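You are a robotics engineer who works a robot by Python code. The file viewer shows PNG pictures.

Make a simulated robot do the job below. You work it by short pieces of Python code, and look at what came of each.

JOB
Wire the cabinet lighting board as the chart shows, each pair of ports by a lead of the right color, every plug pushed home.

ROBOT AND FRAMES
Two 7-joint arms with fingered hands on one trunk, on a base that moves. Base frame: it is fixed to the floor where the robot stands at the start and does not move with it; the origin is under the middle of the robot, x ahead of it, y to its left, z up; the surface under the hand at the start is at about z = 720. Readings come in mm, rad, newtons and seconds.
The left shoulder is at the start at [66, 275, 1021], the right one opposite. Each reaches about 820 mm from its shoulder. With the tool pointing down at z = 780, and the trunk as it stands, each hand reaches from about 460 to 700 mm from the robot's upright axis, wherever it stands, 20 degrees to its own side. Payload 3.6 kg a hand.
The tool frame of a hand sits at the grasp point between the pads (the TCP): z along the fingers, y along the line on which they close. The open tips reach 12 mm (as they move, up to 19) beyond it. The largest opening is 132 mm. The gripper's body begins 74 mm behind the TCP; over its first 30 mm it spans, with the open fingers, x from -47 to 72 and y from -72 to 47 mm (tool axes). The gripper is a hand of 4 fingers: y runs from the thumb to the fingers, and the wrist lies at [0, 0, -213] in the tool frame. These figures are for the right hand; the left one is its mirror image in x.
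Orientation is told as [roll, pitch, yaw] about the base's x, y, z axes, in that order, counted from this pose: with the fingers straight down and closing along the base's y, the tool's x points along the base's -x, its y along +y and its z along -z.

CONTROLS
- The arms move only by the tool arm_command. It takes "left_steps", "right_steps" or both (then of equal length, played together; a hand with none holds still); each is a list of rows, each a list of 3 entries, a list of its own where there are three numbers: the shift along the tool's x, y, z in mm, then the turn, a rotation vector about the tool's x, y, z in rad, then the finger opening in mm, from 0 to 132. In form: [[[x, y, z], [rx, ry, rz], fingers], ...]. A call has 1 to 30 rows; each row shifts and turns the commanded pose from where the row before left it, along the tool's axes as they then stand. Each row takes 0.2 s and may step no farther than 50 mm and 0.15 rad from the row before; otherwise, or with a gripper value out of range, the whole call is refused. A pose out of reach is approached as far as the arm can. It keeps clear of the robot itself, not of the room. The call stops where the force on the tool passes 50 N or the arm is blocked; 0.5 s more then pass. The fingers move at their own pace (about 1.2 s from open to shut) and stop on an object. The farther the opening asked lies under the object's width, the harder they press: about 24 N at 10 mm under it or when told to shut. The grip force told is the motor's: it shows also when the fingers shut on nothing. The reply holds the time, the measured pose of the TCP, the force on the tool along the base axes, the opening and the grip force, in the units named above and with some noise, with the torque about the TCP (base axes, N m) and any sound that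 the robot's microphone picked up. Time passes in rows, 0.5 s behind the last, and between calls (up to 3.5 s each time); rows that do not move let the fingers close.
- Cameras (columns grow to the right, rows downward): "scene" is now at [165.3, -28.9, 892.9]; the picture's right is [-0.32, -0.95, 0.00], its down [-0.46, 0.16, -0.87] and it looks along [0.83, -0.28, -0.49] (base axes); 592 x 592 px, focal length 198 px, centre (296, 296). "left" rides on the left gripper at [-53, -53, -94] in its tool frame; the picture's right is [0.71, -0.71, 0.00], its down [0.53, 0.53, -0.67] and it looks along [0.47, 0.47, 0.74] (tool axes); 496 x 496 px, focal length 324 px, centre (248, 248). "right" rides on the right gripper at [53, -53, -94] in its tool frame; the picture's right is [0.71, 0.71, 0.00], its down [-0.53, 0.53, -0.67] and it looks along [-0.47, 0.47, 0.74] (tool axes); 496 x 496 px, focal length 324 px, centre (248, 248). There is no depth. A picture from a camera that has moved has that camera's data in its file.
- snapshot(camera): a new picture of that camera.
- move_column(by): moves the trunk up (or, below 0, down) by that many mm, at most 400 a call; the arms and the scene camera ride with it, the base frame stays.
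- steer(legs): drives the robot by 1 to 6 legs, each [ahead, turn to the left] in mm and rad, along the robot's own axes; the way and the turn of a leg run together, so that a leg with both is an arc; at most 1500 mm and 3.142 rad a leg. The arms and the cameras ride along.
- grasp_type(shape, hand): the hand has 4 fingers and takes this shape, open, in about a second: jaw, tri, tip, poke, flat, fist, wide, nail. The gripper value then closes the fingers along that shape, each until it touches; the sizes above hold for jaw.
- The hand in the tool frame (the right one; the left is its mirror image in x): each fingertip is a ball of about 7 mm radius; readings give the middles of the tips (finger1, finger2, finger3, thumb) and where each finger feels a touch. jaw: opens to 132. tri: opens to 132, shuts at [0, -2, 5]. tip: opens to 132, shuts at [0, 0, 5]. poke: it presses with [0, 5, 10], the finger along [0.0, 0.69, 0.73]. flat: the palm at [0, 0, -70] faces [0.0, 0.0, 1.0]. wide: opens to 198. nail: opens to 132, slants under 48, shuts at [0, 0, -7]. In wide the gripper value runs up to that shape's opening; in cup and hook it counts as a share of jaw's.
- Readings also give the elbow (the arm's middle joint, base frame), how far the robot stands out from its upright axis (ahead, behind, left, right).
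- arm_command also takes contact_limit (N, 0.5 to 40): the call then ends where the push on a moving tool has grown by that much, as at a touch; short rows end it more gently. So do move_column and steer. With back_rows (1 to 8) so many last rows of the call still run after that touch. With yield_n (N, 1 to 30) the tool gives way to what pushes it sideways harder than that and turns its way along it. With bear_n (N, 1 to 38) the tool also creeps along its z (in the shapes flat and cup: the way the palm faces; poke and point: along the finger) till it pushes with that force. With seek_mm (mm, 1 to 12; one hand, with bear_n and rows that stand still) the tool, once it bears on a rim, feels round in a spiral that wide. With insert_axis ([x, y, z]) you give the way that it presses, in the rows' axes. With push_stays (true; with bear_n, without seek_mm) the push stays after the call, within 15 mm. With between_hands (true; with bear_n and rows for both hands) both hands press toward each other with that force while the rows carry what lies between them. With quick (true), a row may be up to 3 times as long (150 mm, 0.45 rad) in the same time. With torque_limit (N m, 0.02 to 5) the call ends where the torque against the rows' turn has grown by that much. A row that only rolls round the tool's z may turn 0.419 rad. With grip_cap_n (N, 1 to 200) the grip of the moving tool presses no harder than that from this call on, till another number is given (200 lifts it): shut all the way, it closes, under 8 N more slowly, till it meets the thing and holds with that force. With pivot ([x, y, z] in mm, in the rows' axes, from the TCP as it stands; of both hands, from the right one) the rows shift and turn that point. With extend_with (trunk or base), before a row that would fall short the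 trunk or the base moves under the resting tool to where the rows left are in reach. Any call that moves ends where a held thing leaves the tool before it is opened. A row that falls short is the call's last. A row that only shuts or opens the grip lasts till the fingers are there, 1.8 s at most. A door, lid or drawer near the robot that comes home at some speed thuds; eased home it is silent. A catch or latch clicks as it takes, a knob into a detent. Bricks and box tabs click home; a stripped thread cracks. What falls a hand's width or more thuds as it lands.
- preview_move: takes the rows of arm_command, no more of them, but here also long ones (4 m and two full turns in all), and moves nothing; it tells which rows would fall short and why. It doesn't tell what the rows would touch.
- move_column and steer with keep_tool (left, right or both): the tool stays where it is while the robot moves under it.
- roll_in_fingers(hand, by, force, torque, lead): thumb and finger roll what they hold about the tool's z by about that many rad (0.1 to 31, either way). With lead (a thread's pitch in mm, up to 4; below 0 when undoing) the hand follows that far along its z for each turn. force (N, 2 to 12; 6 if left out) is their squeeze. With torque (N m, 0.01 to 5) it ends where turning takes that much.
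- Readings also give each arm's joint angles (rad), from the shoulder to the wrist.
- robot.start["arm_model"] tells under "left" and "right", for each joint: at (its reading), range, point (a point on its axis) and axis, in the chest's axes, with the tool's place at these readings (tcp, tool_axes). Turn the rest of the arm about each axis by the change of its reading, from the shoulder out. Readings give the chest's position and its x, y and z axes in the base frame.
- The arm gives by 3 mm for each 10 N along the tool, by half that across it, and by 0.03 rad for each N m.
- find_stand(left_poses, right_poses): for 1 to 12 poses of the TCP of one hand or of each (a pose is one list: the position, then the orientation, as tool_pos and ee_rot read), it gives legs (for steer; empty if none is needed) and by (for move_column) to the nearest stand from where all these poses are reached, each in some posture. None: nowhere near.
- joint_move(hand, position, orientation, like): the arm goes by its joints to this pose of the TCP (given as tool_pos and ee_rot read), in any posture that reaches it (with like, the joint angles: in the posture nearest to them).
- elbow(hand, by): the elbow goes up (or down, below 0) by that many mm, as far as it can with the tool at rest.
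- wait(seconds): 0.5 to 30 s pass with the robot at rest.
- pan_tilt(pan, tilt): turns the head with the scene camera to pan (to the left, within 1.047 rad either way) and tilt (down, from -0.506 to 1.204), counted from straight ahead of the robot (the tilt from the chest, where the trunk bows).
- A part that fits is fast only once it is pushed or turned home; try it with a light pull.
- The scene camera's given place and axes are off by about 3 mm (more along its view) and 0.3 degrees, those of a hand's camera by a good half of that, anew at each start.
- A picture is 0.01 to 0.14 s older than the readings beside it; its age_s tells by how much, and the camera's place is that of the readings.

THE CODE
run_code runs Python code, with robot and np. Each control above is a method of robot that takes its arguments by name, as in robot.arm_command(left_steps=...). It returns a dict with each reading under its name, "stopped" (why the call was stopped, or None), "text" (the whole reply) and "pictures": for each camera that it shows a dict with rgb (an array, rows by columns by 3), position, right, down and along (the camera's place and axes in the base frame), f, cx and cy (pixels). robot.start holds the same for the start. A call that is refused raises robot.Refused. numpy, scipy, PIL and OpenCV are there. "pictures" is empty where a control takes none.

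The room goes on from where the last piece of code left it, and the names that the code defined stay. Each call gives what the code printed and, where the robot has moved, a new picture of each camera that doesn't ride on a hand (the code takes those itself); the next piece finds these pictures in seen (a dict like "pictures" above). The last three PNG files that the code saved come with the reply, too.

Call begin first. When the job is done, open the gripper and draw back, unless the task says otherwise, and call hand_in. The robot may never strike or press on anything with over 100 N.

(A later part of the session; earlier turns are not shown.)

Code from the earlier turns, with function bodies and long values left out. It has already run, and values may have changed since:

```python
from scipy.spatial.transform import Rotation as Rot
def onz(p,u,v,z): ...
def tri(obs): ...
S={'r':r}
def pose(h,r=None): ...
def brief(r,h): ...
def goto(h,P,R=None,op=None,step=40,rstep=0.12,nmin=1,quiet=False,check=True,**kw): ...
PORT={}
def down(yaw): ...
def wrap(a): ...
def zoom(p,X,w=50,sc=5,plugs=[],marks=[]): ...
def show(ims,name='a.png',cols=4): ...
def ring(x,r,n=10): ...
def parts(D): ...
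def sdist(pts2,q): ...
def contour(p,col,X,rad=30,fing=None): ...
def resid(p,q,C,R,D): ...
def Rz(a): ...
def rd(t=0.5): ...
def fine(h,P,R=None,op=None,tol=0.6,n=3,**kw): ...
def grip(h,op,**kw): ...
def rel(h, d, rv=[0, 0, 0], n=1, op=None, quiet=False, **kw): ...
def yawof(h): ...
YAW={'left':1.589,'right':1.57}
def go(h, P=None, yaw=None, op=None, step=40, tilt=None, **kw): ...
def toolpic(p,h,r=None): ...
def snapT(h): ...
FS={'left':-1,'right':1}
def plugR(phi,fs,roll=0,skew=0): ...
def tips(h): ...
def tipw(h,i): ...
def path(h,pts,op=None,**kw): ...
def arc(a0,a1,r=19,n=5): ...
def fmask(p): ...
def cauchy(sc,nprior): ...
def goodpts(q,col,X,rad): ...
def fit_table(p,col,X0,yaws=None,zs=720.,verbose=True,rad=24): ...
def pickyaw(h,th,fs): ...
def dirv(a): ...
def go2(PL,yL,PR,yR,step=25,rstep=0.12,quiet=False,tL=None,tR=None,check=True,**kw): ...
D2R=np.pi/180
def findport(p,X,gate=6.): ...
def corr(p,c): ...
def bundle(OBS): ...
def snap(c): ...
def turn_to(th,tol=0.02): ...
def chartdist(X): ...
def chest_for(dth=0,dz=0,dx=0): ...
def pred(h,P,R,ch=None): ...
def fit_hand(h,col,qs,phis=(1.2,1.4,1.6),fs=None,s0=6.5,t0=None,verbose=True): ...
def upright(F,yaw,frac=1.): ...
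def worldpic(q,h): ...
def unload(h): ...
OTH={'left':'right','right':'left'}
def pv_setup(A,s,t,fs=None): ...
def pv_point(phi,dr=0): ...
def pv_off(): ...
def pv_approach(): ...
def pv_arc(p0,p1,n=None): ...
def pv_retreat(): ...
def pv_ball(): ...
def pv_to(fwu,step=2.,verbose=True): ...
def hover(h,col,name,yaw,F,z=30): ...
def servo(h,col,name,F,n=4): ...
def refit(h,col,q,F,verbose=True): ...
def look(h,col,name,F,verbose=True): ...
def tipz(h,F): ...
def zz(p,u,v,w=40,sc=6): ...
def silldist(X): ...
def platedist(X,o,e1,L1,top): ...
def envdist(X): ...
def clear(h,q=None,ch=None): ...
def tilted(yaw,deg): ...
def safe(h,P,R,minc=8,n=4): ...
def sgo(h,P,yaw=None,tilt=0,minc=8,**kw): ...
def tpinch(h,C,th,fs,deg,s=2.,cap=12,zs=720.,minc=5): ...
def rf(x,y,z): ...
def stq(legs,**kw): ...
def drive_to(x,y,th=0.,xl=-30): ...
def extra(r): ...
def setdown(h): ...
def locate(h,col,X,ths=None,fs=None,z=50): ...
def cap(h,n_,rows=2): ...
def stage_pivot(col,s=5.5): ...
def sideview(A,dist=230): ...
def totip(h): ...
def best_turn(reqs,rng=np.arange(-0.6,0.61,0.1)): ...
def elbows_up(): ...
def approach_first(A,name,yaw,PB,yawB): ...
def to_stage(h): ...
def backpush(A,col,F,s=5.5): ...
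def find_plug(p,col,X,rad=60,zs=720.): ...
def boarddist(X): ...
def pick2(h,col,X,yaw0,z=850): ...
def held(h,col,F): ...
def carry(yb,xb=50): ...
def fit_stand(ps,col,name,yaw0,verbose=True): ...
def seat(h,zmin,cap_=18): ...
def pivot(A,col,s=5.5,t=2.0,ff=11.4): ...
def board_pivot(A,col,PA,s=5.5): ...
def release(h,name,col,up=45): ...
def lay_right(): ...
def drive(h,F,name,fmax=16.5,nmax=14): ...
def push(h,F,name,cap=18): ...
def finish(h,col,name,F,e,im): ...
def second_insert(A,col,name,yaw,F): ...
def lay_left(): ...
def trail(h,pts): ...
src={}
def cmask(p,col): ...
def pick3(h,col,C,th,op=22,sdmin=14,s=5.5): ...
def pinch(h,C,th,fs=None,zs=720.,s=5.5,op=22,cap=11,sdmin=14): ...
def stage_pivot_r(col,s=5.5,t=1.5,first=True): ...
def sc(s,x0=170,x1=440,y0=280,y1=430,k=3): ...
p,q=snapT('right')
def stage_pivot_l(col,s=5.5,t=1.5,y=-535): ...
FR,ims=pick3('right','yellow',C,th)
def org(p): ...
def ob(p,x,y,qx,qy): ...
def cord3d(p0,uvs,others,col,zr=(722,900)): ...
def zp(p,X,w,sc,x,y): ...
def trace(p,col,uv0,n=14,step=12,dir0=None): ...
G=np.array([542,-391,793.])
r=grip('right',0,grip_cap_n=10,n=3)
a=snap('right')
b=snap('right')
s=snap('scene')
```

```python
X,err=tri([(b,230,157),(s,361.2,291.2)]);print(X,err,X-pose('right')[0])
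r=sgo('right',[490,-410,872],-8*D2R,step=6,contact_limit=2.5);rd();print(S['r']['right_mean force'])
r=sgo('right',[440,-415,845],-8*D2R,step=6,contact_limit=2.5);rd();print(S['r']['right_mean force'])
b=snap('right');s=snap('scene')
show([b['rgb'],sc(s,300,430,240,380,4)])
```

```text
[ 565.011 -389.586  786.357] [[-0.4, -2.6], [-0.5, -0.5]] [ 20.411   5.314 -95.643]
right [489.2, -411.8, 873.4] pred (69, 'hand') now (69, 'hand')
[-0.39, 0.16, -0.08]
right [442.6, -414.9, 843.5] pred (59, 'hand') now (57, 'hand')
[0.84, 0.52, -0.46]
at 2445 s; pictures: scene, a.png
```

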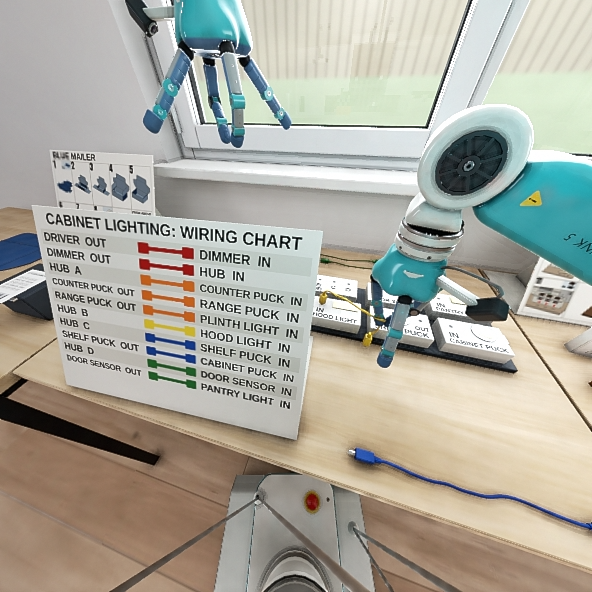

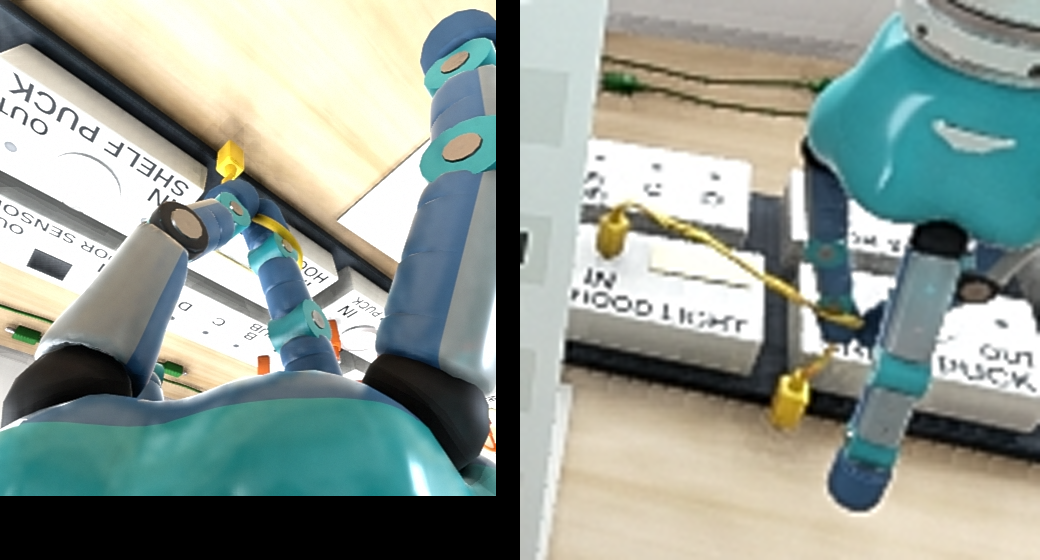

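```python
r=sgo('right',[428,-402,838],-8*D2R,step=5,contact_limit=2.5);rd()
r=sgo('right',[428,-398,815],-8*D2R,step=4,contact_limit=2.5);rd();a=snap('scene')
r=sgo('right',[428,-392,788],-8*D2R,step=4,contact_limit=2.5);rd();b=snap('scene')
grip('right',30,n=3)
rel('right',[0,-10,60],n=6,contact_limit=3)
sgo('right',[440,-440,880],45*D2R,step=12);rd();c=snap('scene')
show([sc(x,290,420,270,410,3) for x in (a,b,c)]+[snap('right')['rgb']])
```

```text
right [427.4, -400.2, 837.2] pred (46, 'hand') now (42, 'hand')
right [427.7, -399.8, 815.8] pred (39, 'hand') now (40, 'hand')
right [428.7, -390.0, 787.5] pred (33, 'hand') now (31, 'hand')
right pos [428.7, -390.1, 787.8] rot [-0.005, 0.002, -0.138] F [-0.1, -0.6, 0.1] op 32.4 gf 0.1 elb [324.4, -657.6, 952.5] stop None
  tips [[93.0, 0.2, -6.3], [-0.5, 24.1, 4.7], [-95.9, -0.9, -8.0], [0.0, -22.1, 5.2]] None
right pos [427.1, -398.7, 848.3] rot [-0.005, 0.002, -0.139] F [0.0, 0.1, -1.2] op 29.3 gf 0.1 elb [337.4, -656.3, 962.1] stop None
right [440.0, -442.2, 881.4] pred (50, 'hand') now (85, 'hand')
at 2462 s; pictures: scene, a.png
```

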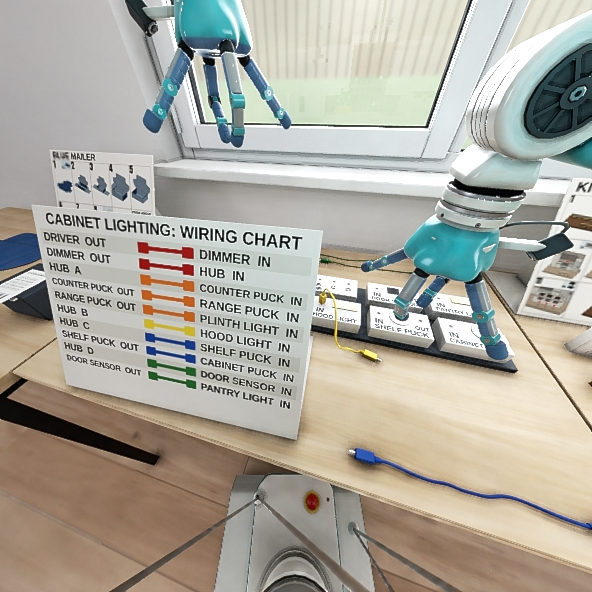

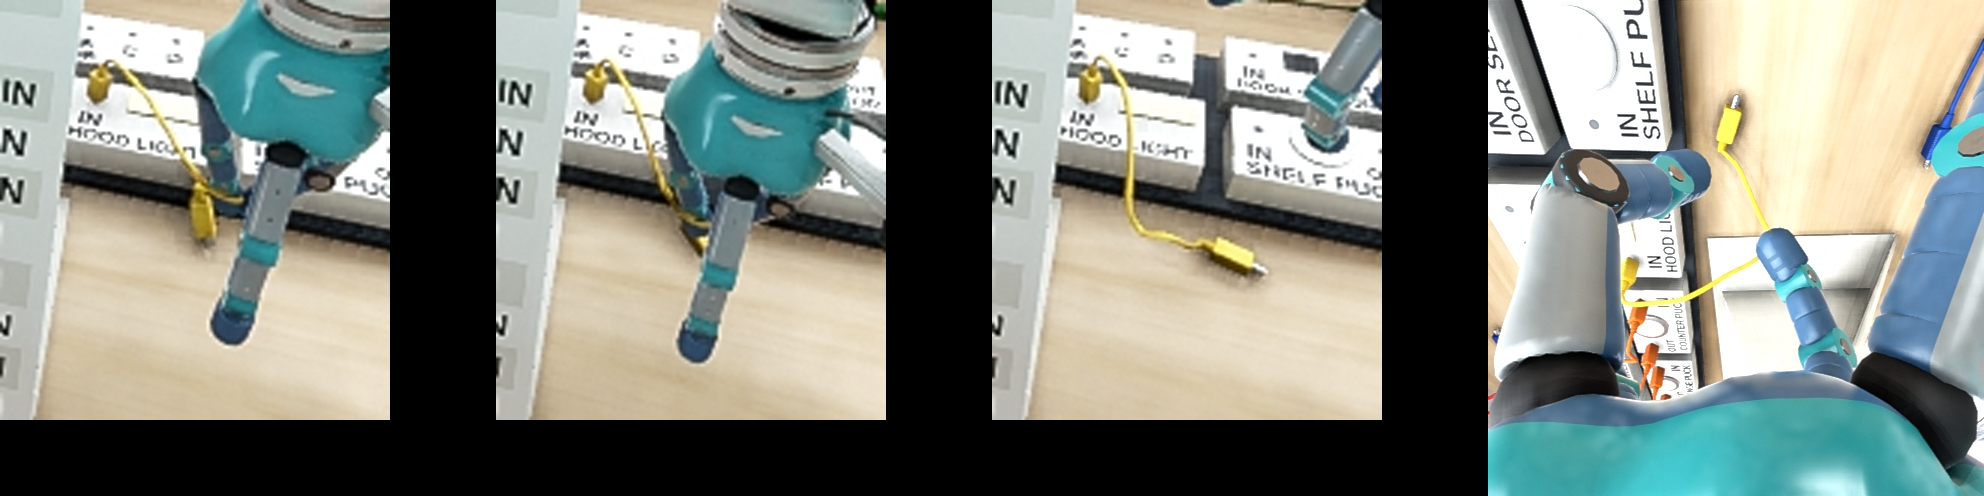

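```python
p=snap('right');X=onz(p,242,122,726);C,th=fit_table(p,'yellow',X)
P=C-5.5*dirv(th)
print(boarddist([P+96*dirv(th),P-96*dirv(th),P+45*dirv(th+1.571),P-45*dirv(th+1.571)]),P-96*dirv(th))
for uv in [(208,120),(213,180),(196,140)]: print(onz(p,*uv,728).round(1),onz(p,*uv,762).round(1))
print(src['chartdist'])
show([zoom(p,C,60,5,[(C,Rz(th))])])
```

```text
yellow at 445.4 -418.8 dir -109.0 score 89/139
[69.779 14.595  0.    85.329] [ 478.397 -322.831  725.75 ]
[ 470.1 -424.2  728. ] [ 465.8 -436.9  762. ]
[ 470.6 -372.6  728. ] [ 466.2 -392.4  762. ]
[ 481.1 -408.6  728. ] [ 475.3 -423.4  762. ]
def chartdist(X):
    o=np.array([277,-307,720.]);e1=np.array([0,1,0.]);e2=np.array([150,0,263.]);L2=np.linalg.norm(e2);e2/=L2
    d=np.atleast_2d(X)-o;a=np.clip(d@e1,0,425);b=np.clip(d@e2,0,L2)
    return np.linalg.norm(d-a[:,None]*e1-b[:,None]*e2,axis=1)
at 2462 s; pictures: a.png
```

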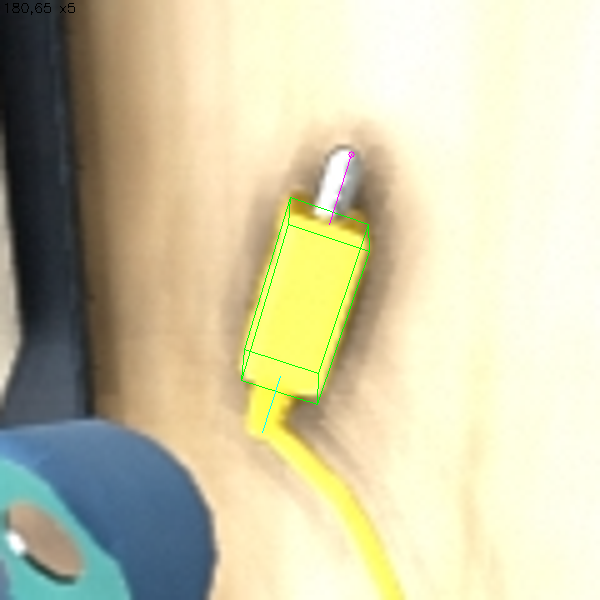

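```python
Cy,thy=C,th
pa=p
sgo('right',[450,-405,860],85*D2R,step=12);rd();pb=snap('right')
sgo('right',[455,-405,860],20*D2R,step=12);rd();pc=snap('right')
s=snap('scene')
T=trace(pa,'yellow',(142,303),14,11,0.0)
W=cord3d(pa,T,[pb,pc,s],'yellow',(720,840))
show([pb['rgb'],pc['rgb']])
```

```text
right [449.3, -404.4, 860.3] pred (49, 'hand') now (49, 'hand')
right [456.3, -404.0, 859.9] pred (49, 'hand') now (50, 'hand')
(142, 303) [ 527.7 -306.2  809. ] 0.8
(153, 305) [ 516.6 -310.9  814.5] 1.3
(164, 302) [ 509.  -309.3  811. ] 3.8
(175, 302) [ 499.8 -310.5  812. ] 3.9
(186, 301) [ 486.6 -328.2  825. ] 4.5
(196, 299) [ 478.3 -331.3  825.5] 7.2
(206, 295) [ 470.3 -337.5  826.5] 1.1
(216, 289) [ 463.8 -337.6  821.5] 6.1
(225, 284) [ 457.5 -334.5  813.5] 10.7
(235, 278) [ 450.7 -336.1  809. ] 7.3
(244, 273) [ 443.3 -338.9  806.5] -1.8
(254, 268) [ 435.8 -340.1  802.5] -2.0
(264, 262) [ 428.4 -341.   797.5] -2.5
(273, 256) [ 421.1 -342.6  792.5] -2.5
at 2467 s; pictures: scene, a.png
```

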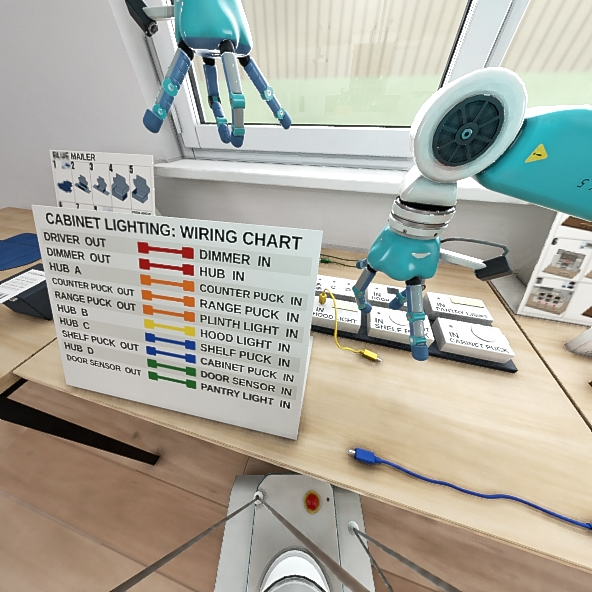

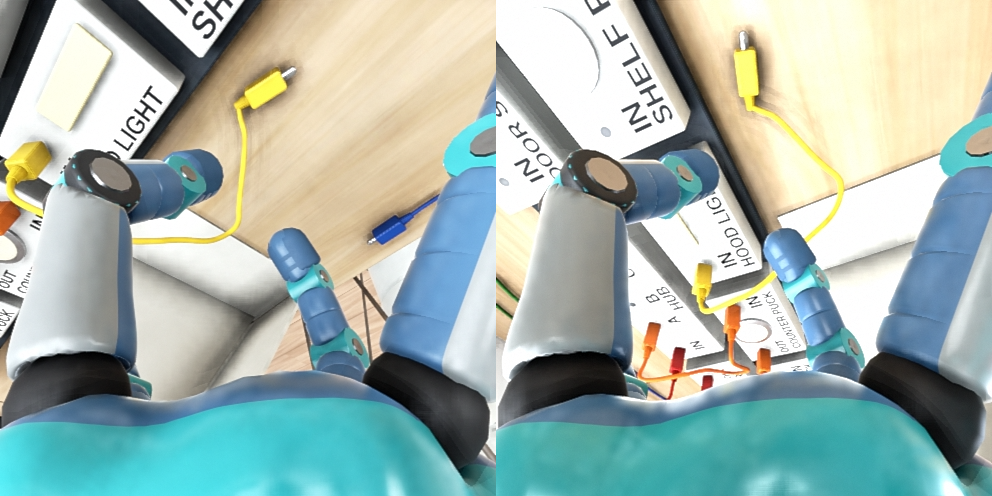

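```python
yw=pickyaw('right',thy,1);P=Cy-5.5*dirv(thy)
totip('right')
sgo('right',[P[0]-8,P[1]-25,850],yw,step=12)
sgo('right',[P[0]-8,P[1]-25,768],yw,step=8,contact_limit=3)
sgo('right',[P[0]-2,P[1]-2,762],yw,step=5,contact_limit=3);rd()
p=snap('right');C,th=fit_table(p,'yellow',Cy,[thy])
show([zoom(p,C,45,4,[(C,Rz(th))]),p['rgb']]);print(tips('right'),S['r'].get('right_touch'))
```

```text
right [437.3, -438.4, 849.8] pred (57, 'hand') now (81, 'hand')
right [438.5, -437.6, 767.8] pred (80, 'fore') now (80, 'fore')
right [446.4, -415.9, 761.9] pred (58, 'fore') now (60, 'fore')
yellow at 444.6 -418.1 dir -108.2 score 100/214
[[ 92.1   0.   -5.8]
 [ -0.3  19.5   4.6]
 [-94.5  -0.1  -7.9]
 [  0.  -19.9   4.8]] None
at 2475 s; pictures: scene, a.png
```

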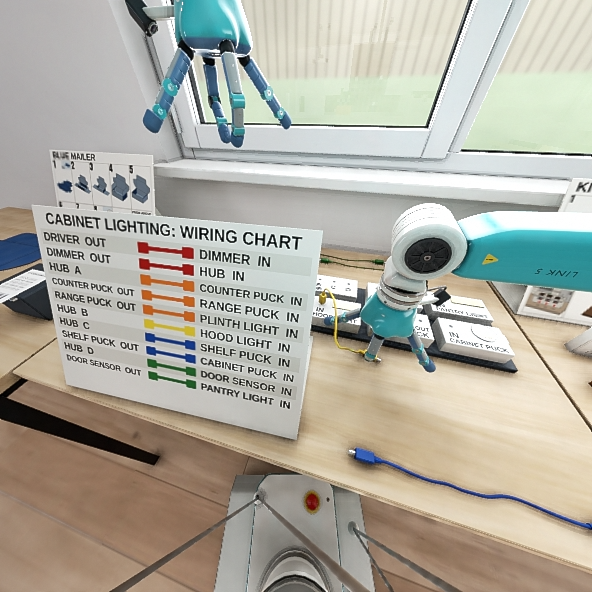

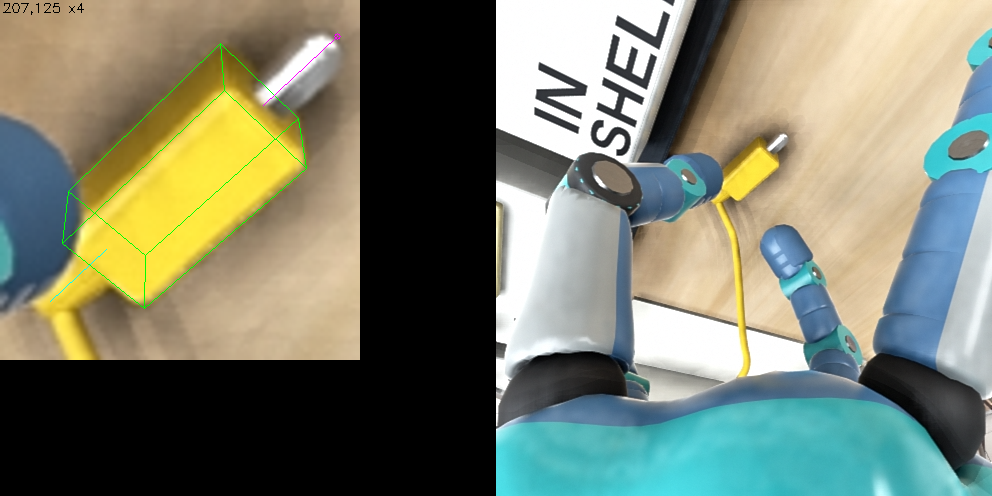

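```python
def pinch(h,C,th,fs=None,zs=720.,s=5.5,op=22,cap=11,sdmin=14,kdmin=10):
    fs=FS[h] if fs is None else fs
    yw=pickyaw(h,th,fs);P=C-s*dirv(th);P[2]=zs+24
    if zs<730:
        sd=boarddist([P+96*dirv(th),P-96*dirv(th)]).min();kd=boarddist([P+45*dirv(th+1.571),P-45*dirv(th+1.571)]).min()
        assert sd>sdmin and kd>=kdmin,(sd,kd)
    r=go(h,P,yaw=yw,op=op,step=10,quiet=True,contact_limit=3);rd()
    assert not r['stopped']
    fine(h,P,down(yw),tol=0.8,n=2)
    P[2]=zs+10
    r=goto(h,P,down(yw),step=2,contact_limit=2,quiet=True)
    print('down',r[h+'_tool_pos'],'target',P.round(1),r.get(h+'_touch'))
    assert r[h+'_tool_pos'][2]<zs+15,'stopped high'
    r=grip(h,0,grip_cap_n=2.5,n=4)
    assert r[h+'_opening']>3,'empty'
    for i in range(2):
        r=rd();z0=pose(h)[0][2];T=tips(h);zt=z0-(T[1][2]+T[3][2])/2;Fz=r[h+'_mean force'][2]
        print(' tip z %.1f Fz %.1f'%(zt,Fz))
        if zt<zs+7.6 or Fz>4: break
        rel(h,[0,0,-1.0],n=1,quiet=True)
    r=grip(h,0,grip_cap_n=cap,n=3)
pinch('right',C,th,s=5.0,sdmin=10,kdmin=0)
rel('right',[-3,0,50],n=6,contact_limit=3);rd()
p,q=snapT('right');FR=fit_hand('right','yellow',q,phis=(-0.3,0,0.2),t0=-2,s0=5)
show([zoom(q,[0,0,5],55,4,[(FR['C'],FR['R'])]),p['rgb']])
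```

```text
right pos [446.5, -413.2, 741.5] rot [-0.002, 0.0, 1.254] F [-0.1, 0.2, 0.1] op 21.6 gf 0.0 elb [379.1, -690.2, 1014.1] stop stopped in row 4 (right hand): the force on the tool changed by as much as was asked; the commanded pose now lies on the row's line, as far along as the tool got
down [446.5, -413.2, 741.5] target [ 446.2 -413.4  730. ] [None, None, None, [-1.8, -44.0, -20.2]]
Traceback (most recent call last):
  File "code178", line 22, in <module>
    pinch('right',C,th,s=5.0,sdmin=10,kdmin=0)
    ~~~~~^^^^^^^^^^^^^^^^^^^^^^^^^^^^^^^^^^^^^
  File "code178", line 13, in pinch
    assert r[h+'_tool_pos'][2]<zs+15,'stopped high'
           ^^^^^^^^^^^^^^^^^^^^^^^^^
AssertionError: stopped high
at 2480 s; pictures: scene
```

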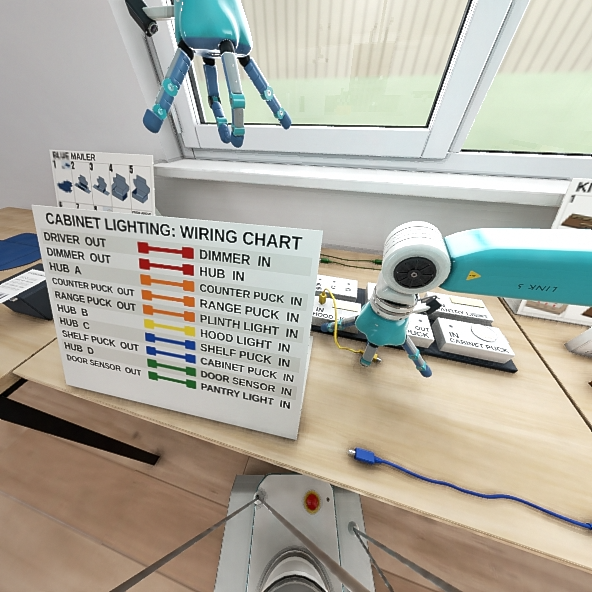

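```python
rel('right',[-4,0,10],n=2,quiet=True)
C0=C.copy()
yw=pickyaw('right',th,1);ax=dirv(th);tv=ax*14*D2R;R=Rot.from_rotvec(tv).as_matrix()@down(yw)
print('tool z',R[:,2])
P=C-4*dirv(th)-5*R[:,2]-1.5*dirv(th+np.pi/2);P[2]=752
sgo('right',P,yw,tv,op=20,step=5,contact_limit=3);rd();fine('right',P,R,tol=0.8,n=2)
P[2]=732;r=goto('right',P,R,step=2,contact_limit=2,quiet=True);print('down',r['right_tool_pos'],r.get('right_touch'))
assert r['right_tool_pos'][2]<738.5
grip('right',0,grip_cap_n=8,n=3)
rel('right',[-20,3,3],n=4,contact_limit=3)
p=snap('right');show([p['rgb']])
```

```text
tool z [ 0.23  -0.076 -0.97 ]
right [440.9, -412.6, 752.5] pred (40, 'hand') now (40, 'hand')
right pos [443.8, -412.9, 734.8] rot [-0.241, 0.001, 1.255] F [-0.2, 0.3, 1.8] op 19.4 gf 0.0 elb [374.2, -680.0, 1007.7] stop stopped in row 10 (right hand): the force on the tool changed by as much as was asked; the commanded pose now lies on the row's line, as far along as the tool got
down [443.8, -412.9, 734.8] [None, [0.3, 14.0, 11.7], None, None]
right pos [443.8, -413.0, 735.0] rot [-0.242, 0.001, 1.255] F [-0.4, 0.1, 1.2] op 10.4 gf 8.2 elb [374.2, -680.0, 1007.7] stop None
  tips [[82.2, -0.4, 0.8], [0.3, 11.9, 4.7], [-81.3, -0.6, 1.9], [-0.4, -10.0, 5.1]] [None, [-0.3, 6.8, 4.1], None, [-0.1, -5.6, 4.2]]
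right pos [424.2, -411.0, 736.5] rot [-0.242, 0.001, 1.257] F [-1.0, -0.1, -0.5] op 10.4 gf 8.5 elb [373.0, -679.7, 1001.5] stop None
at 2490 s; pictures: scene, a.png
```

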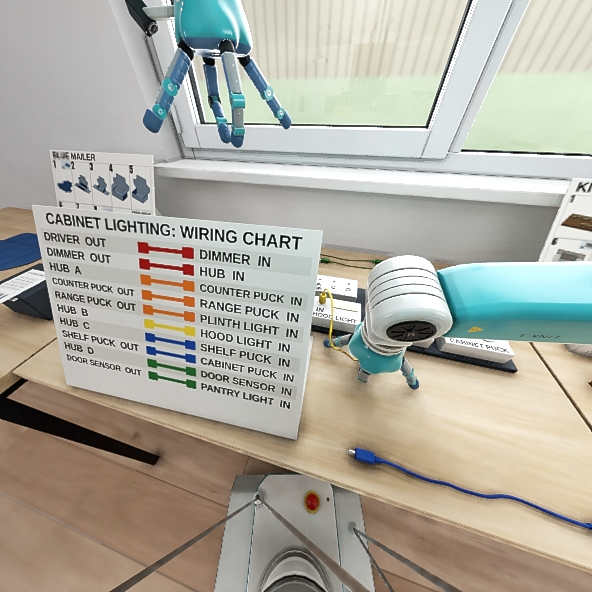

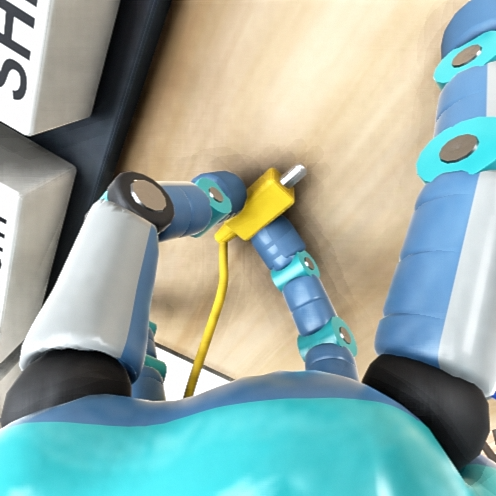

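```python
rel('right',[0,0,-2],n=1,quiet=True)
grip('right',26,n=2)
rel('right',[0,-4,22],n=3,contact_limit=3,quiet=True)
sgo('right',[424,-416,760],yw,step=5,contact_limit=3);rd()
p=snap('right');C,th=fit_table(p,'yellow',[423,-416],[thy]);im=zoom(p,C,45,4,[(C,Rz(th))]);show([im,p['rgb']])
assert abs(wrap(th-thy))<0.45
pinch('right',C,th,s=5.0,sdmin=10,kdmin=8)
rel('right',[0,0,45],n=6,contact_limit=3);rd()
p,q=snapT('right');FR=fit_hand('right','yellow',q,phis=(-0.3,0,0.2),t0=-2,s0=5)
show([im,zoom(q,[0,0,5],55,4,[(FR['C'],FR['R'])]),p['rgb']])
```

```text
right pos [424.5, -409.8, 735.4] rot [-0.242, 0.001, 1.255] F [0.1, 0.4, 3.0] op 28.8 gf 0.0 elb [371.1, -678.7, 999.4] stop None
  tips [[93.8, -0.5, -6.4], [-0.1, 20.2, 3.9], [-96.2, 0.4, -9.3], [0.2, -20.2, 4.6]] [None, [-0.4, 19.5, 12.8], None, None]
right [423.8, -413.0, 761.8] pred (47, 'hand') now (55, 'fore')
yellow at 423.8 -414.3 dir -106.0 score 94/216
right pos [424.7, -408.4, 732.5] rot [0.003, -0.001, 1.296] F [0.2, 0.4, 2.2] op 21.8 gf 0.1 elb [372.1, -689.4, 1004.0] stop stopped in row 8 (right hand): the force on the tool changed by as much as was asked; the commanded pose now lies on the row's line, as far along as the tool got
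down [424.7, -408.4, 732.5] target [ 425.2 -409.5  730. ] [None, [0.0, 16.2, 12.4], None, [0.4, -19.0, 12.6]]
right pos [425.0, -408.5, 732.4] rot [0.003, -0.001, 1.296] F [0.7, -0.1, 2.5] op 9.9 gf 2.8 elb [372.1, -689.4, 1004.0] stop None
  tips [[90.6, 0.2, -4.9], [-0.2, 12.6, 4.5], [-93.4, -0.3, -6.4], [0.0, -11.1, 5.1]] [None, [0.1, 6.9, 5.3], None, [0.0, -9.4, 8.5]]
 tip z 727.6 Fz 2.6
 tip z 727.6 Fz 2.2
right pos [426.3, -409.1, 731.3] rot [0.003, 0.001, 1.296] F [1.8, 0.2, 4.0] op 10.1 gf 11.0 elb [372.1, -689.4, 1004.0] stop None
  tips [[85.7, 0.6, -1.1], [-0.1, 10.0, 5.4], [-86.2, 0.1, -1.1], [0.0, -11.1, 5.1]] [None, [0.5, 6.9, 5.1], None, [0.1, -7.9, 5.7]]
right pos [425.2, -409.8, 774.2] rot [0.004, 0.001, 1.296] F [0.8, -0.5, -0.1] op 10.5 gf 10.9 elb [385.0, -696.4, 1020.4] stop None
right phi 5.6 s 6.2 w 0.1 t -0.8 roll 0.5 skew 3.3 score 107/234 mid [-0.4 -0.1  5.2] axis [0.994 0.057 0.098] tip [28.8  1.6  7.3]
at 2508 s; pictures: scene, a.png
```

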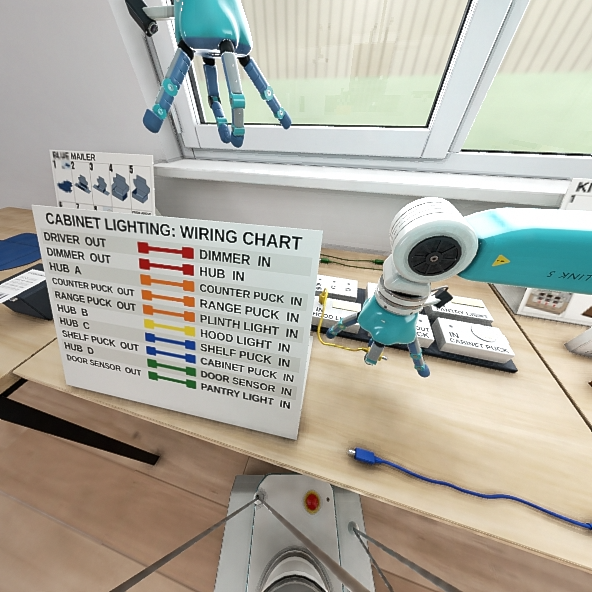

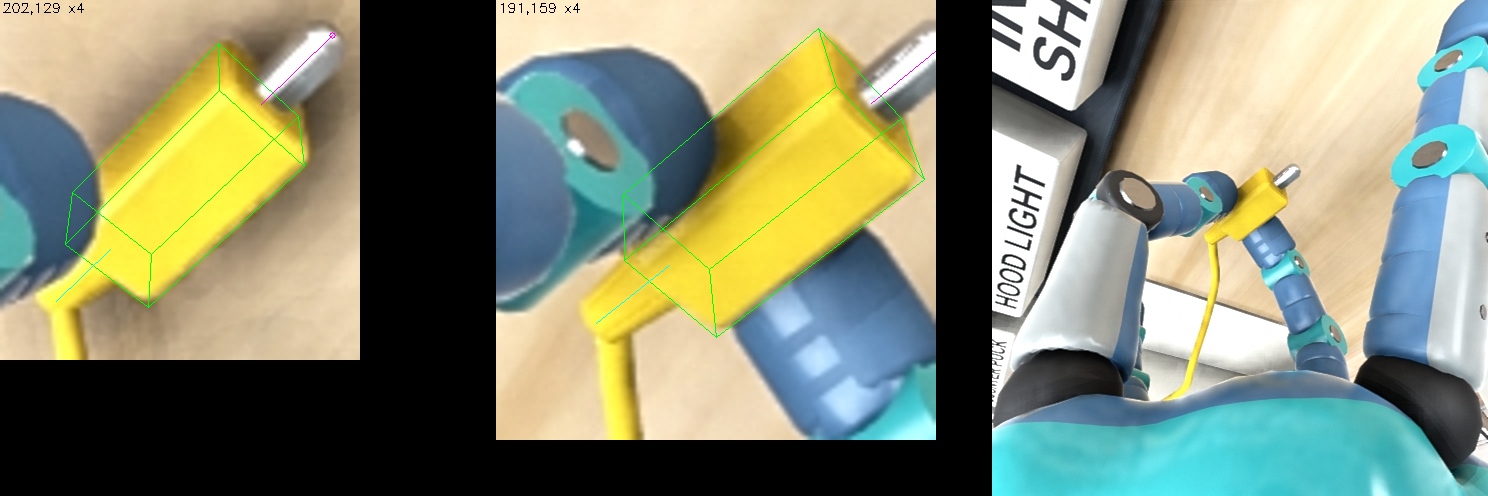

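```python
sgo('right',[445,-415,830],65*D2R,step=8,contact_limit=3)
sgo('right',[560,-415,875],45*D2R,step=10,contact_limit=3)
assert S['r']['right_opening']>3
FR,ims=board_pivot('right','yellow',[615,-388,910],5.8)
show(ims+[snap('right')['rgb']]); print(FR['phi']/D2R,FR['score'],FR['tip'])
```

```text
right [444.1, -414.2, 832.0] pred (52, 'hand') now (57, 'hand')
right [560.7, -415.3, 874.6] pred (65, 'hand') now (120, 'hand')
left [557.4, -128.8, 935.4] pred (46, 'fing') now (57, 'fing')
left [558.7, -214.4, 935.6] pred (61, 'fing') now (69, 'fing')
turn -0.0 [((118, 'fing'), 0.0, 1.22), ((56, 'hand'), 0.0, 0.99)]
base [  52.9   -350.3      0.212] (69, 'fing') (120, 'hand')
left [560.8, -218.0, 932.8] pred (70, 'fing') now (71, 'fing')
right [559.6, -397.1, 908.4] pred (112, 'hand') now (109, 'hand')
right [615.7, -391.4, 910.9] pred (118, 'fing') now (118, 'fing')
start ball [14.8 -0.5 14.8] clear (60, 'fing') (119, 'fing')
end ball [ 11.5  -0.7 -13.4] op 6.9
right phi 81.2 s 4.9 w -0.3 t 3.5 roll 1.5 skew -7.6 score 65/212 mid [0.4 0.5 3.3] axis [ 0.151 -0.132  0.98 ] tip [ 1.2 -3.6 31.1]
81.21589874303041 65.25697817175832 [ 1.234 -3.573 31.143]
at 2542 s; pictures: scene, a.png
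```

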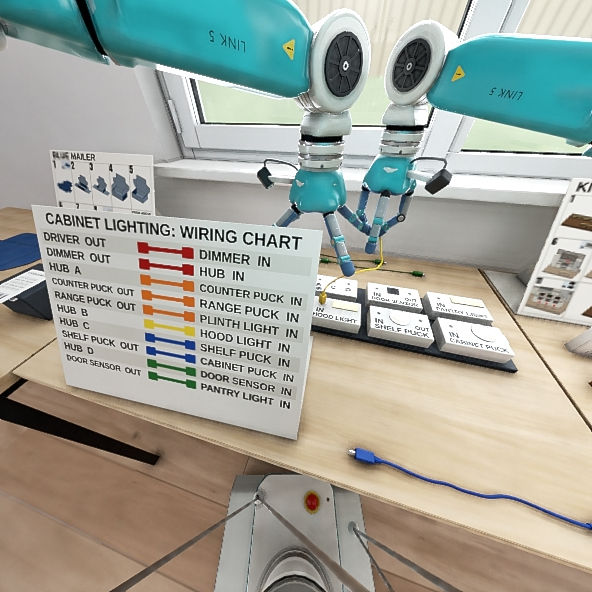

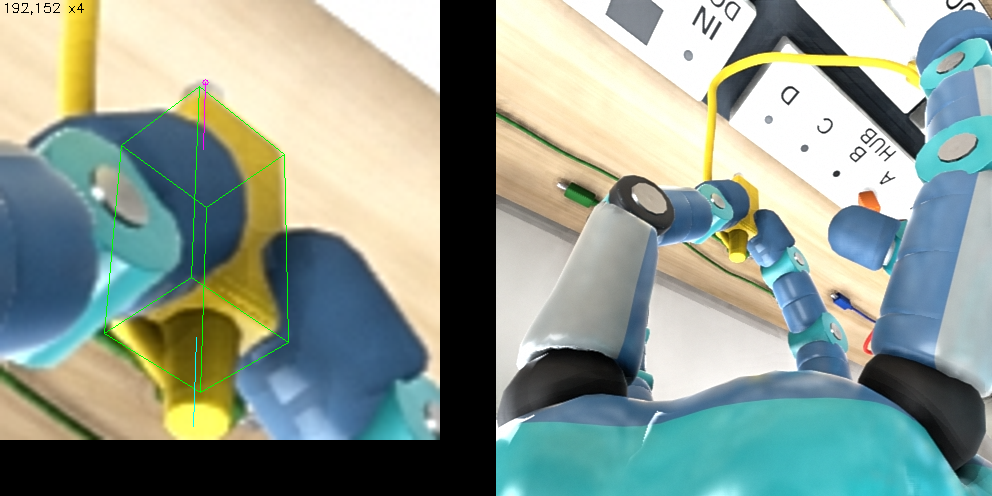

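```python
def second_prep(A,col,name,yaw,F):
    B=OTH[A];sg=1 if A=='right' else -1
    Pb=pose(B)[0];sgo(B,[max(Pb[0],565),Pb[1]+sg*50,Pb[2]+50],None,step=20)
    PB=[535,PORT[name][1]+sg*250,1090]
    sgo(B,PB,None,step=30)
    Ri=upright(F,yaw)
    best_turn([(A,PORT[name]-Ri@F['tip']-[0,0,16],Ri),(B,[500,PB[1],1090],down(YAW[B]))])
    return held(A,col,F)
FR=second_prep('right','yellow','hubB',55*D2R,FR)
sgo('right',[622,-300,880],55*D2R,step=10);rd();a=snap('right');s1=snap('scene')
sgo('right',[622,-298,840],55*D2R,step=8,contact_limit=3);rd();b=snap('right');s2=snap('scene')
show([a['rgb'],b['rgb'],sc(s2,300,420,220,340,4)])
```

```text
left [567.3, -233.5, 955.8] pred (34, 'fing') now (39, 'fing')
left [532.7, -42.8, 1091.2] pred (39, 'fing') now (114, 'fing')
turn 0.2 [((131, 'fore'), 0.0, 1.05), ((111, 'fing'), 0.0, 1.22)]
base [  53.5   -362.       0.414] (113, 'fing') (120, 'fing')
right refit phi 80.4 s 4.8 t 3.5 skew -8.4 score 71 (was 65) tip [ 1.6 -4.  30.9]
right [620.4, -300.1, 878.6] pred (120, 'fing') now (141, 'hand')
right [622.8, -295.6, 839.6] pred (133, 'fore') now (133, 'fore')
at 2553 s; pictures: scene, a.png
```

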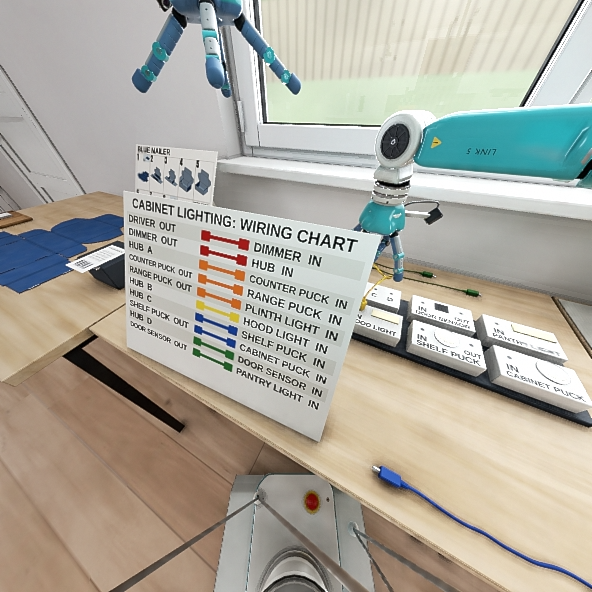

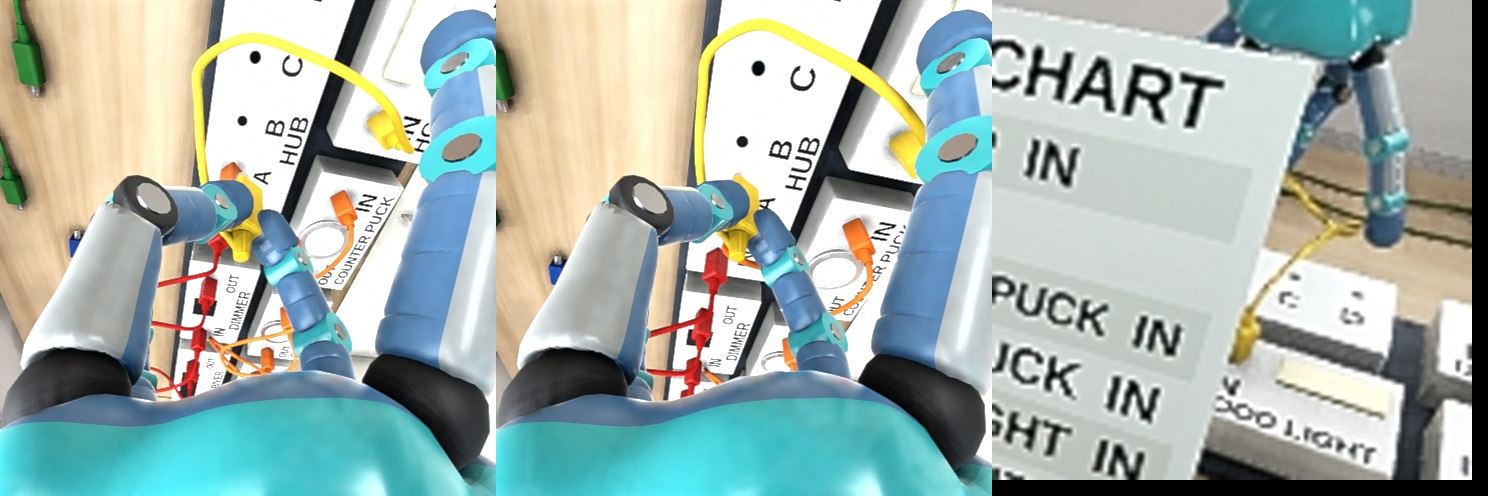

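```python
def hover(h,col,name,yaw,F,z=30,high=True):
    Ri=upright(F,yaw);Pi=PORT[name]-Ri@F['tip']
    c=pred(h,Pi-[0,0,14],Ri);print('pred',c)
    assert c[0][0]>8 and c[1]<1.5
    P0=pose(h)[0]
    if high: go(h,[Pi[0],Pi[1],max(Pi[2]+55,min(P0[2],Pi[2]+90))],yaw=yaw,step=25,quiet=True)
    r=goto(h,Pi+[0,0,z],Ri,step=8,quiet=True,contact_limit=3);rd();YAW[h]=yaw
    assert not r['stopped'],'stopped in hover'
    r=fine(h,Pi+[0,0,13],Ri,n=1,step=6)
    assert S['r'][h+'_opening']>2,'lost'
    print('clear',clear('left'),clear('right'))
FR=held('right','yellow',FR)
hover('right','yellow','hubB',55*D2R,FR,high=False)
FR,e,im=servo('right','yellow','hubB',FR)
show([im,snap('right')['rgb']]);print(e,clear('right'),S['r']['right_opening'],S['r']['right_touch'])
```

```text
right refit phi 81.5 s 4.9 t 3.2 skew -7.9 score 77 (was 71) tip [ 1.4 -3.7 31.1]
pred ((133, 'fore'), 0.0, 1.04)
clear (113, 'fing') (139, 'fore')
right refit phi 81.0 s 5.1 t 3.5 skew -7.9 score 81 (was 77) tip [ 1.3 -3.8 31.3]
  hole seen [ 623.3 -292.5  762. ] tip [ 625.2 -291.   774.2] err [ -2.   -1.6 -12.2] axis [-0.   -0.01 -1.  ]
  hole seen [ 623.3 -290.2  762. ] tip [ 623.6 -290.5  775.2] err [ -0.3   0.3 -13.2] axis [ 0.01 -0.02 -1.  ]
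[ -0.349   0.303 -13.174] (139, 'fore') 6.9 [None, [0.2, 6.9, 5.2], None, [-0.6, -5.8, 3.5]]
at 2558 s; pictures: scene, a.png
```

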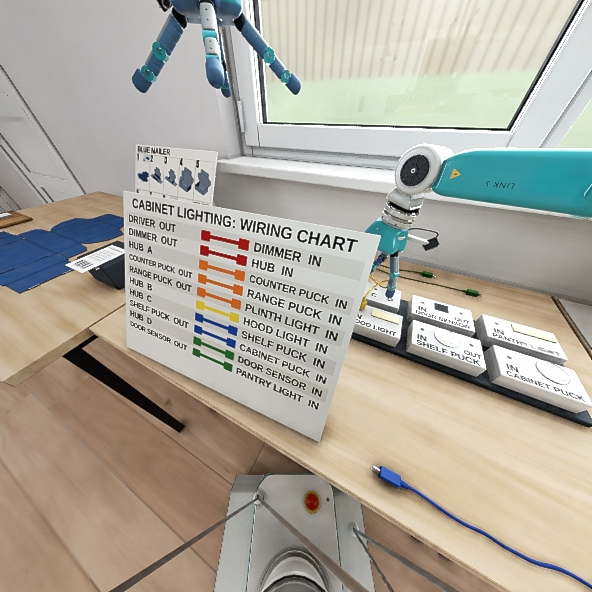

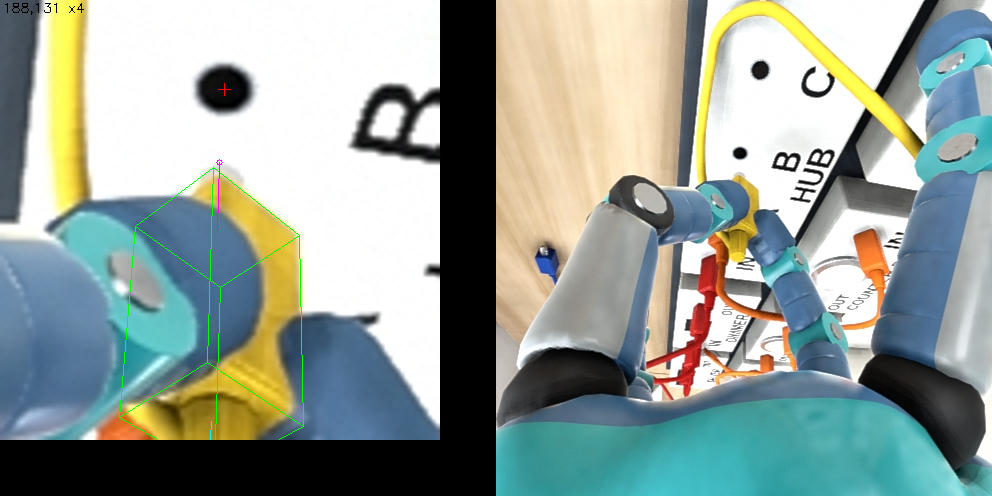

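```python
ok=finish('right','yellow','hubB',FR,e,im)
```

```text
right pos [621.3, -295.1, 794.3] rot [0.134, -0.147, 0.948] F [0.3, -0.5, 2.5] op 7.0 gf 13.9 elb [473.7, -576.9, 1051.2] stop stopped in row 12 (right hand): the force on the tool changed by as much as was asked; the commanded pose now lies on the row's line, as far along as the tool got
first depth -1.1 [-0.22, -0.29, 1.88]
['-0.8/-0.1,-1.1,3.3', '1.3/0.7,-1.8,3.3', '1.8/-0.0,-1.2,4.8', '3.4/-0.6,-1.2,6.6', '4.1/-0.5,-0.8,8.7', '6.3/-0.4,-2.5,11.3', '9.1/-0.8,-1.8,8.6 snap', '9.3/0.2,-2.3,10.7', '9.6/0.3,-2.5,12.8'] snap True
unloaded [-0.1  -0.04  2.5 ] [623.2, -295.3, 783.6]
hubB tilt [-3.9  0.6] yaw 51 gap -0.8 off [-0.6  0.4] score 130
(147, 'fore') ['driverOUT', 'dimIN', 'dimOUT', 'hubIN', 'counterIN', 'hubA', 'counterOUT', 'rangeIN', 'plinthIN', 'rangeOUT', 'hoodIN', 'hubB']
at 2577 s; pictures: scene, a.png
```

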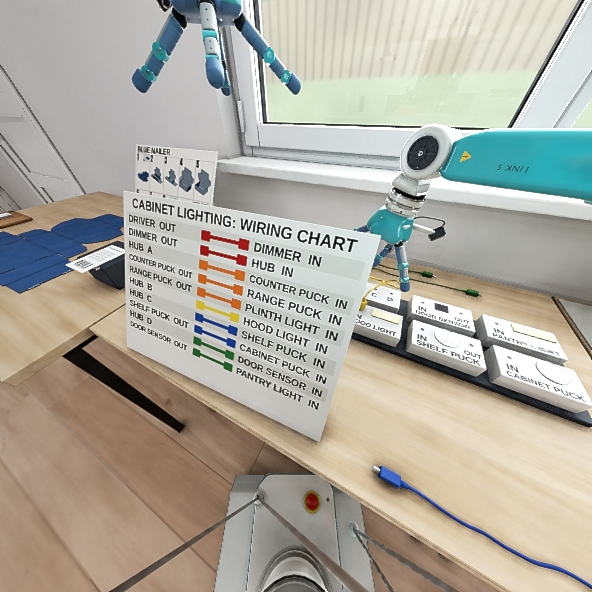

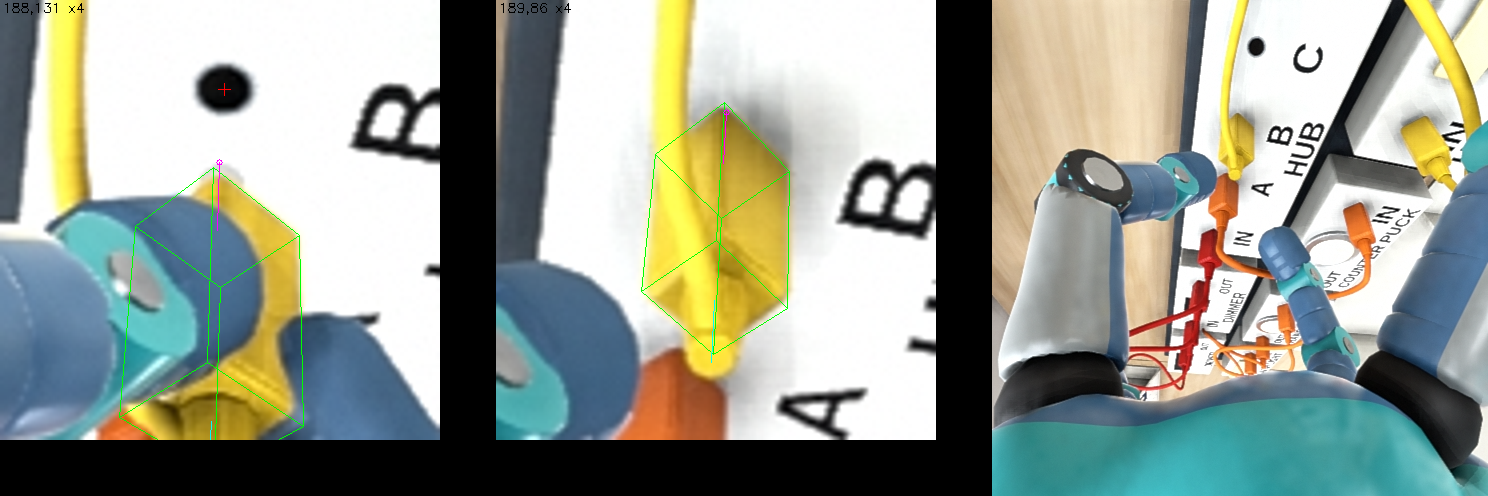

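```python
rel('right',[0,0,55],n=6,contact_limit=3)
sgo('right',[610,-380,900],45*D2R,step=12);rd();pa=snap('right')
sgo('right',[610,-350,900],110*D2R,step=12);rd();pb=snap('right')
sgo('right',[600,-350,900],15*D2R,step=12);rd();pc=snap('right')
show([pa['rgb'],pb['rgb'],pc['rgb']])
```

```text
right pos [622.1, -297.2, 881.0] rot [0.134, -0.147, 0.949] F [0.1, -0.6, 0.3] op 29.6 gf 0.0 elb [491.2, -596.2, 1086.3] stop None
right [611.3, -380.2, 902.7] pred (134, 'fing') now (133, 'fing')
right [610.1, -349.8, 899.1] pred (119, 'cam') now (118, 'cam')
right [599.6, -349.3, 897.5] pred (111, 'fing') now (109, 'fing')
at 2589 s; pictures: scene, a.png
```

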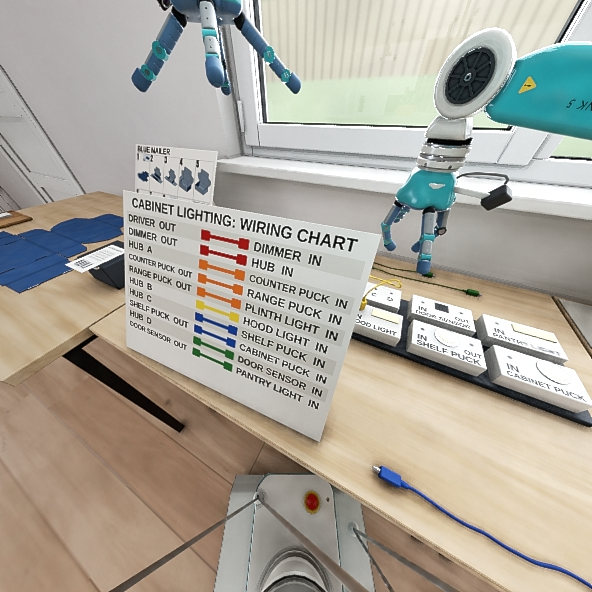

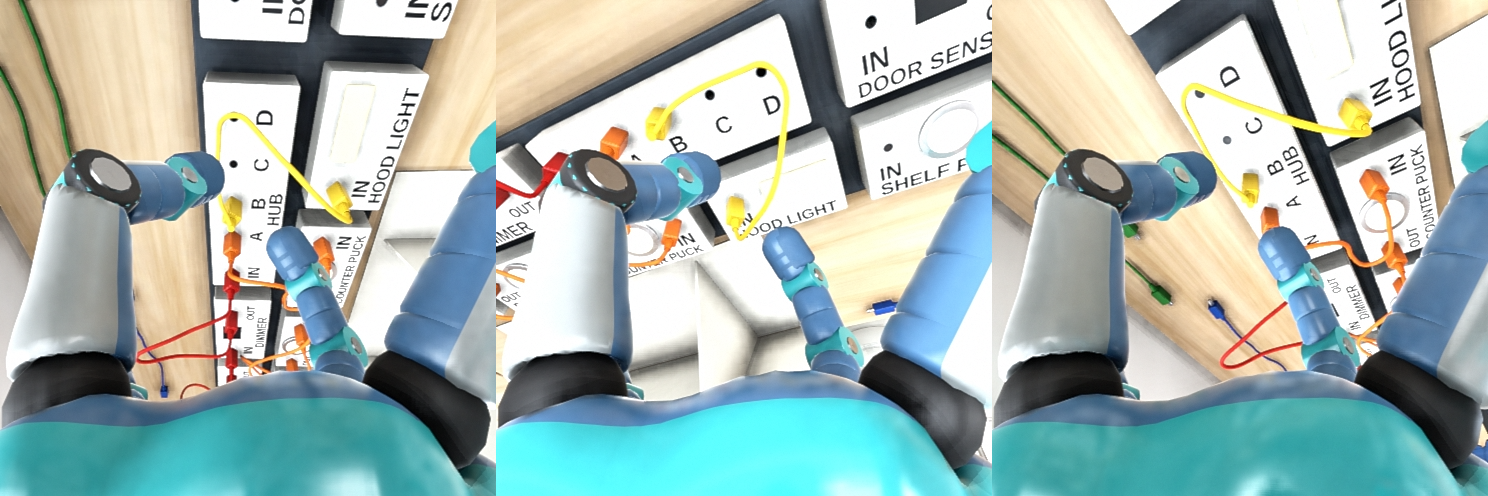

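```python
T=trace(pb,'yellow',(680-496,100),22,12,-0.6)
W=cord3d(pb,T,[pa,pc],'yellow',(765,860))
```

```text
(184, 100) [ 633.6 -316.3  782.5] 0.3
(194, 94) [ 633.7 -323.5  780.5] 5.3
(205, 88) [ 633.7 -331.   780. ] 5.3
(216, 83) [ 633.5 -338.5  780. ] 4.9
(227, 78) [ 632.6 -345.6  778.5] -1.9
(238, 74) [ 632.  -352.9  778.5] -1.8
(249, 69) [ 631.2 -359.9  777.5] -1.9
(260, 65) [ 630.5 -366.9  776.5] -2.1
(272, 66) [ 626.3 -373.   775. ] -2.3
(281, 74) [ 622.1 -377.   782.5] -1.8
(287, 84) [ 617.  -378.2  788.5] -2.7
(291, 96) [ 611.9 -377.9  794. ] -2.9
(290, 108) [ 607.7 -375.6  800. ] -3.0
(289, 120) [ 603.3 -372.9  805. ] -2.7
(288, 131) [ 599.2 -369.9  810. ] -2.8
(285, 143) [ 594.9 -366.6  814. ] -2.9
(285, 155) [ 590.9 -364.4  820. ] -2.7
(283, 167) [ 586.3 -361.   823.5] -3.0
(281, 179) [ 581.9 -357.6  827.5] -3.6
(277, 190) [ 577.  -353.4  830. ] -3.3
(273, 201) [ 571.5 -348.2  831. ] -3.5
(266, 212) [ 565.8 -341.7  830.5] -3.8
(259, 221) [ 547. -329.  811.] -5.1
at 2589 s; pictures: none, as the robot has not moved
```

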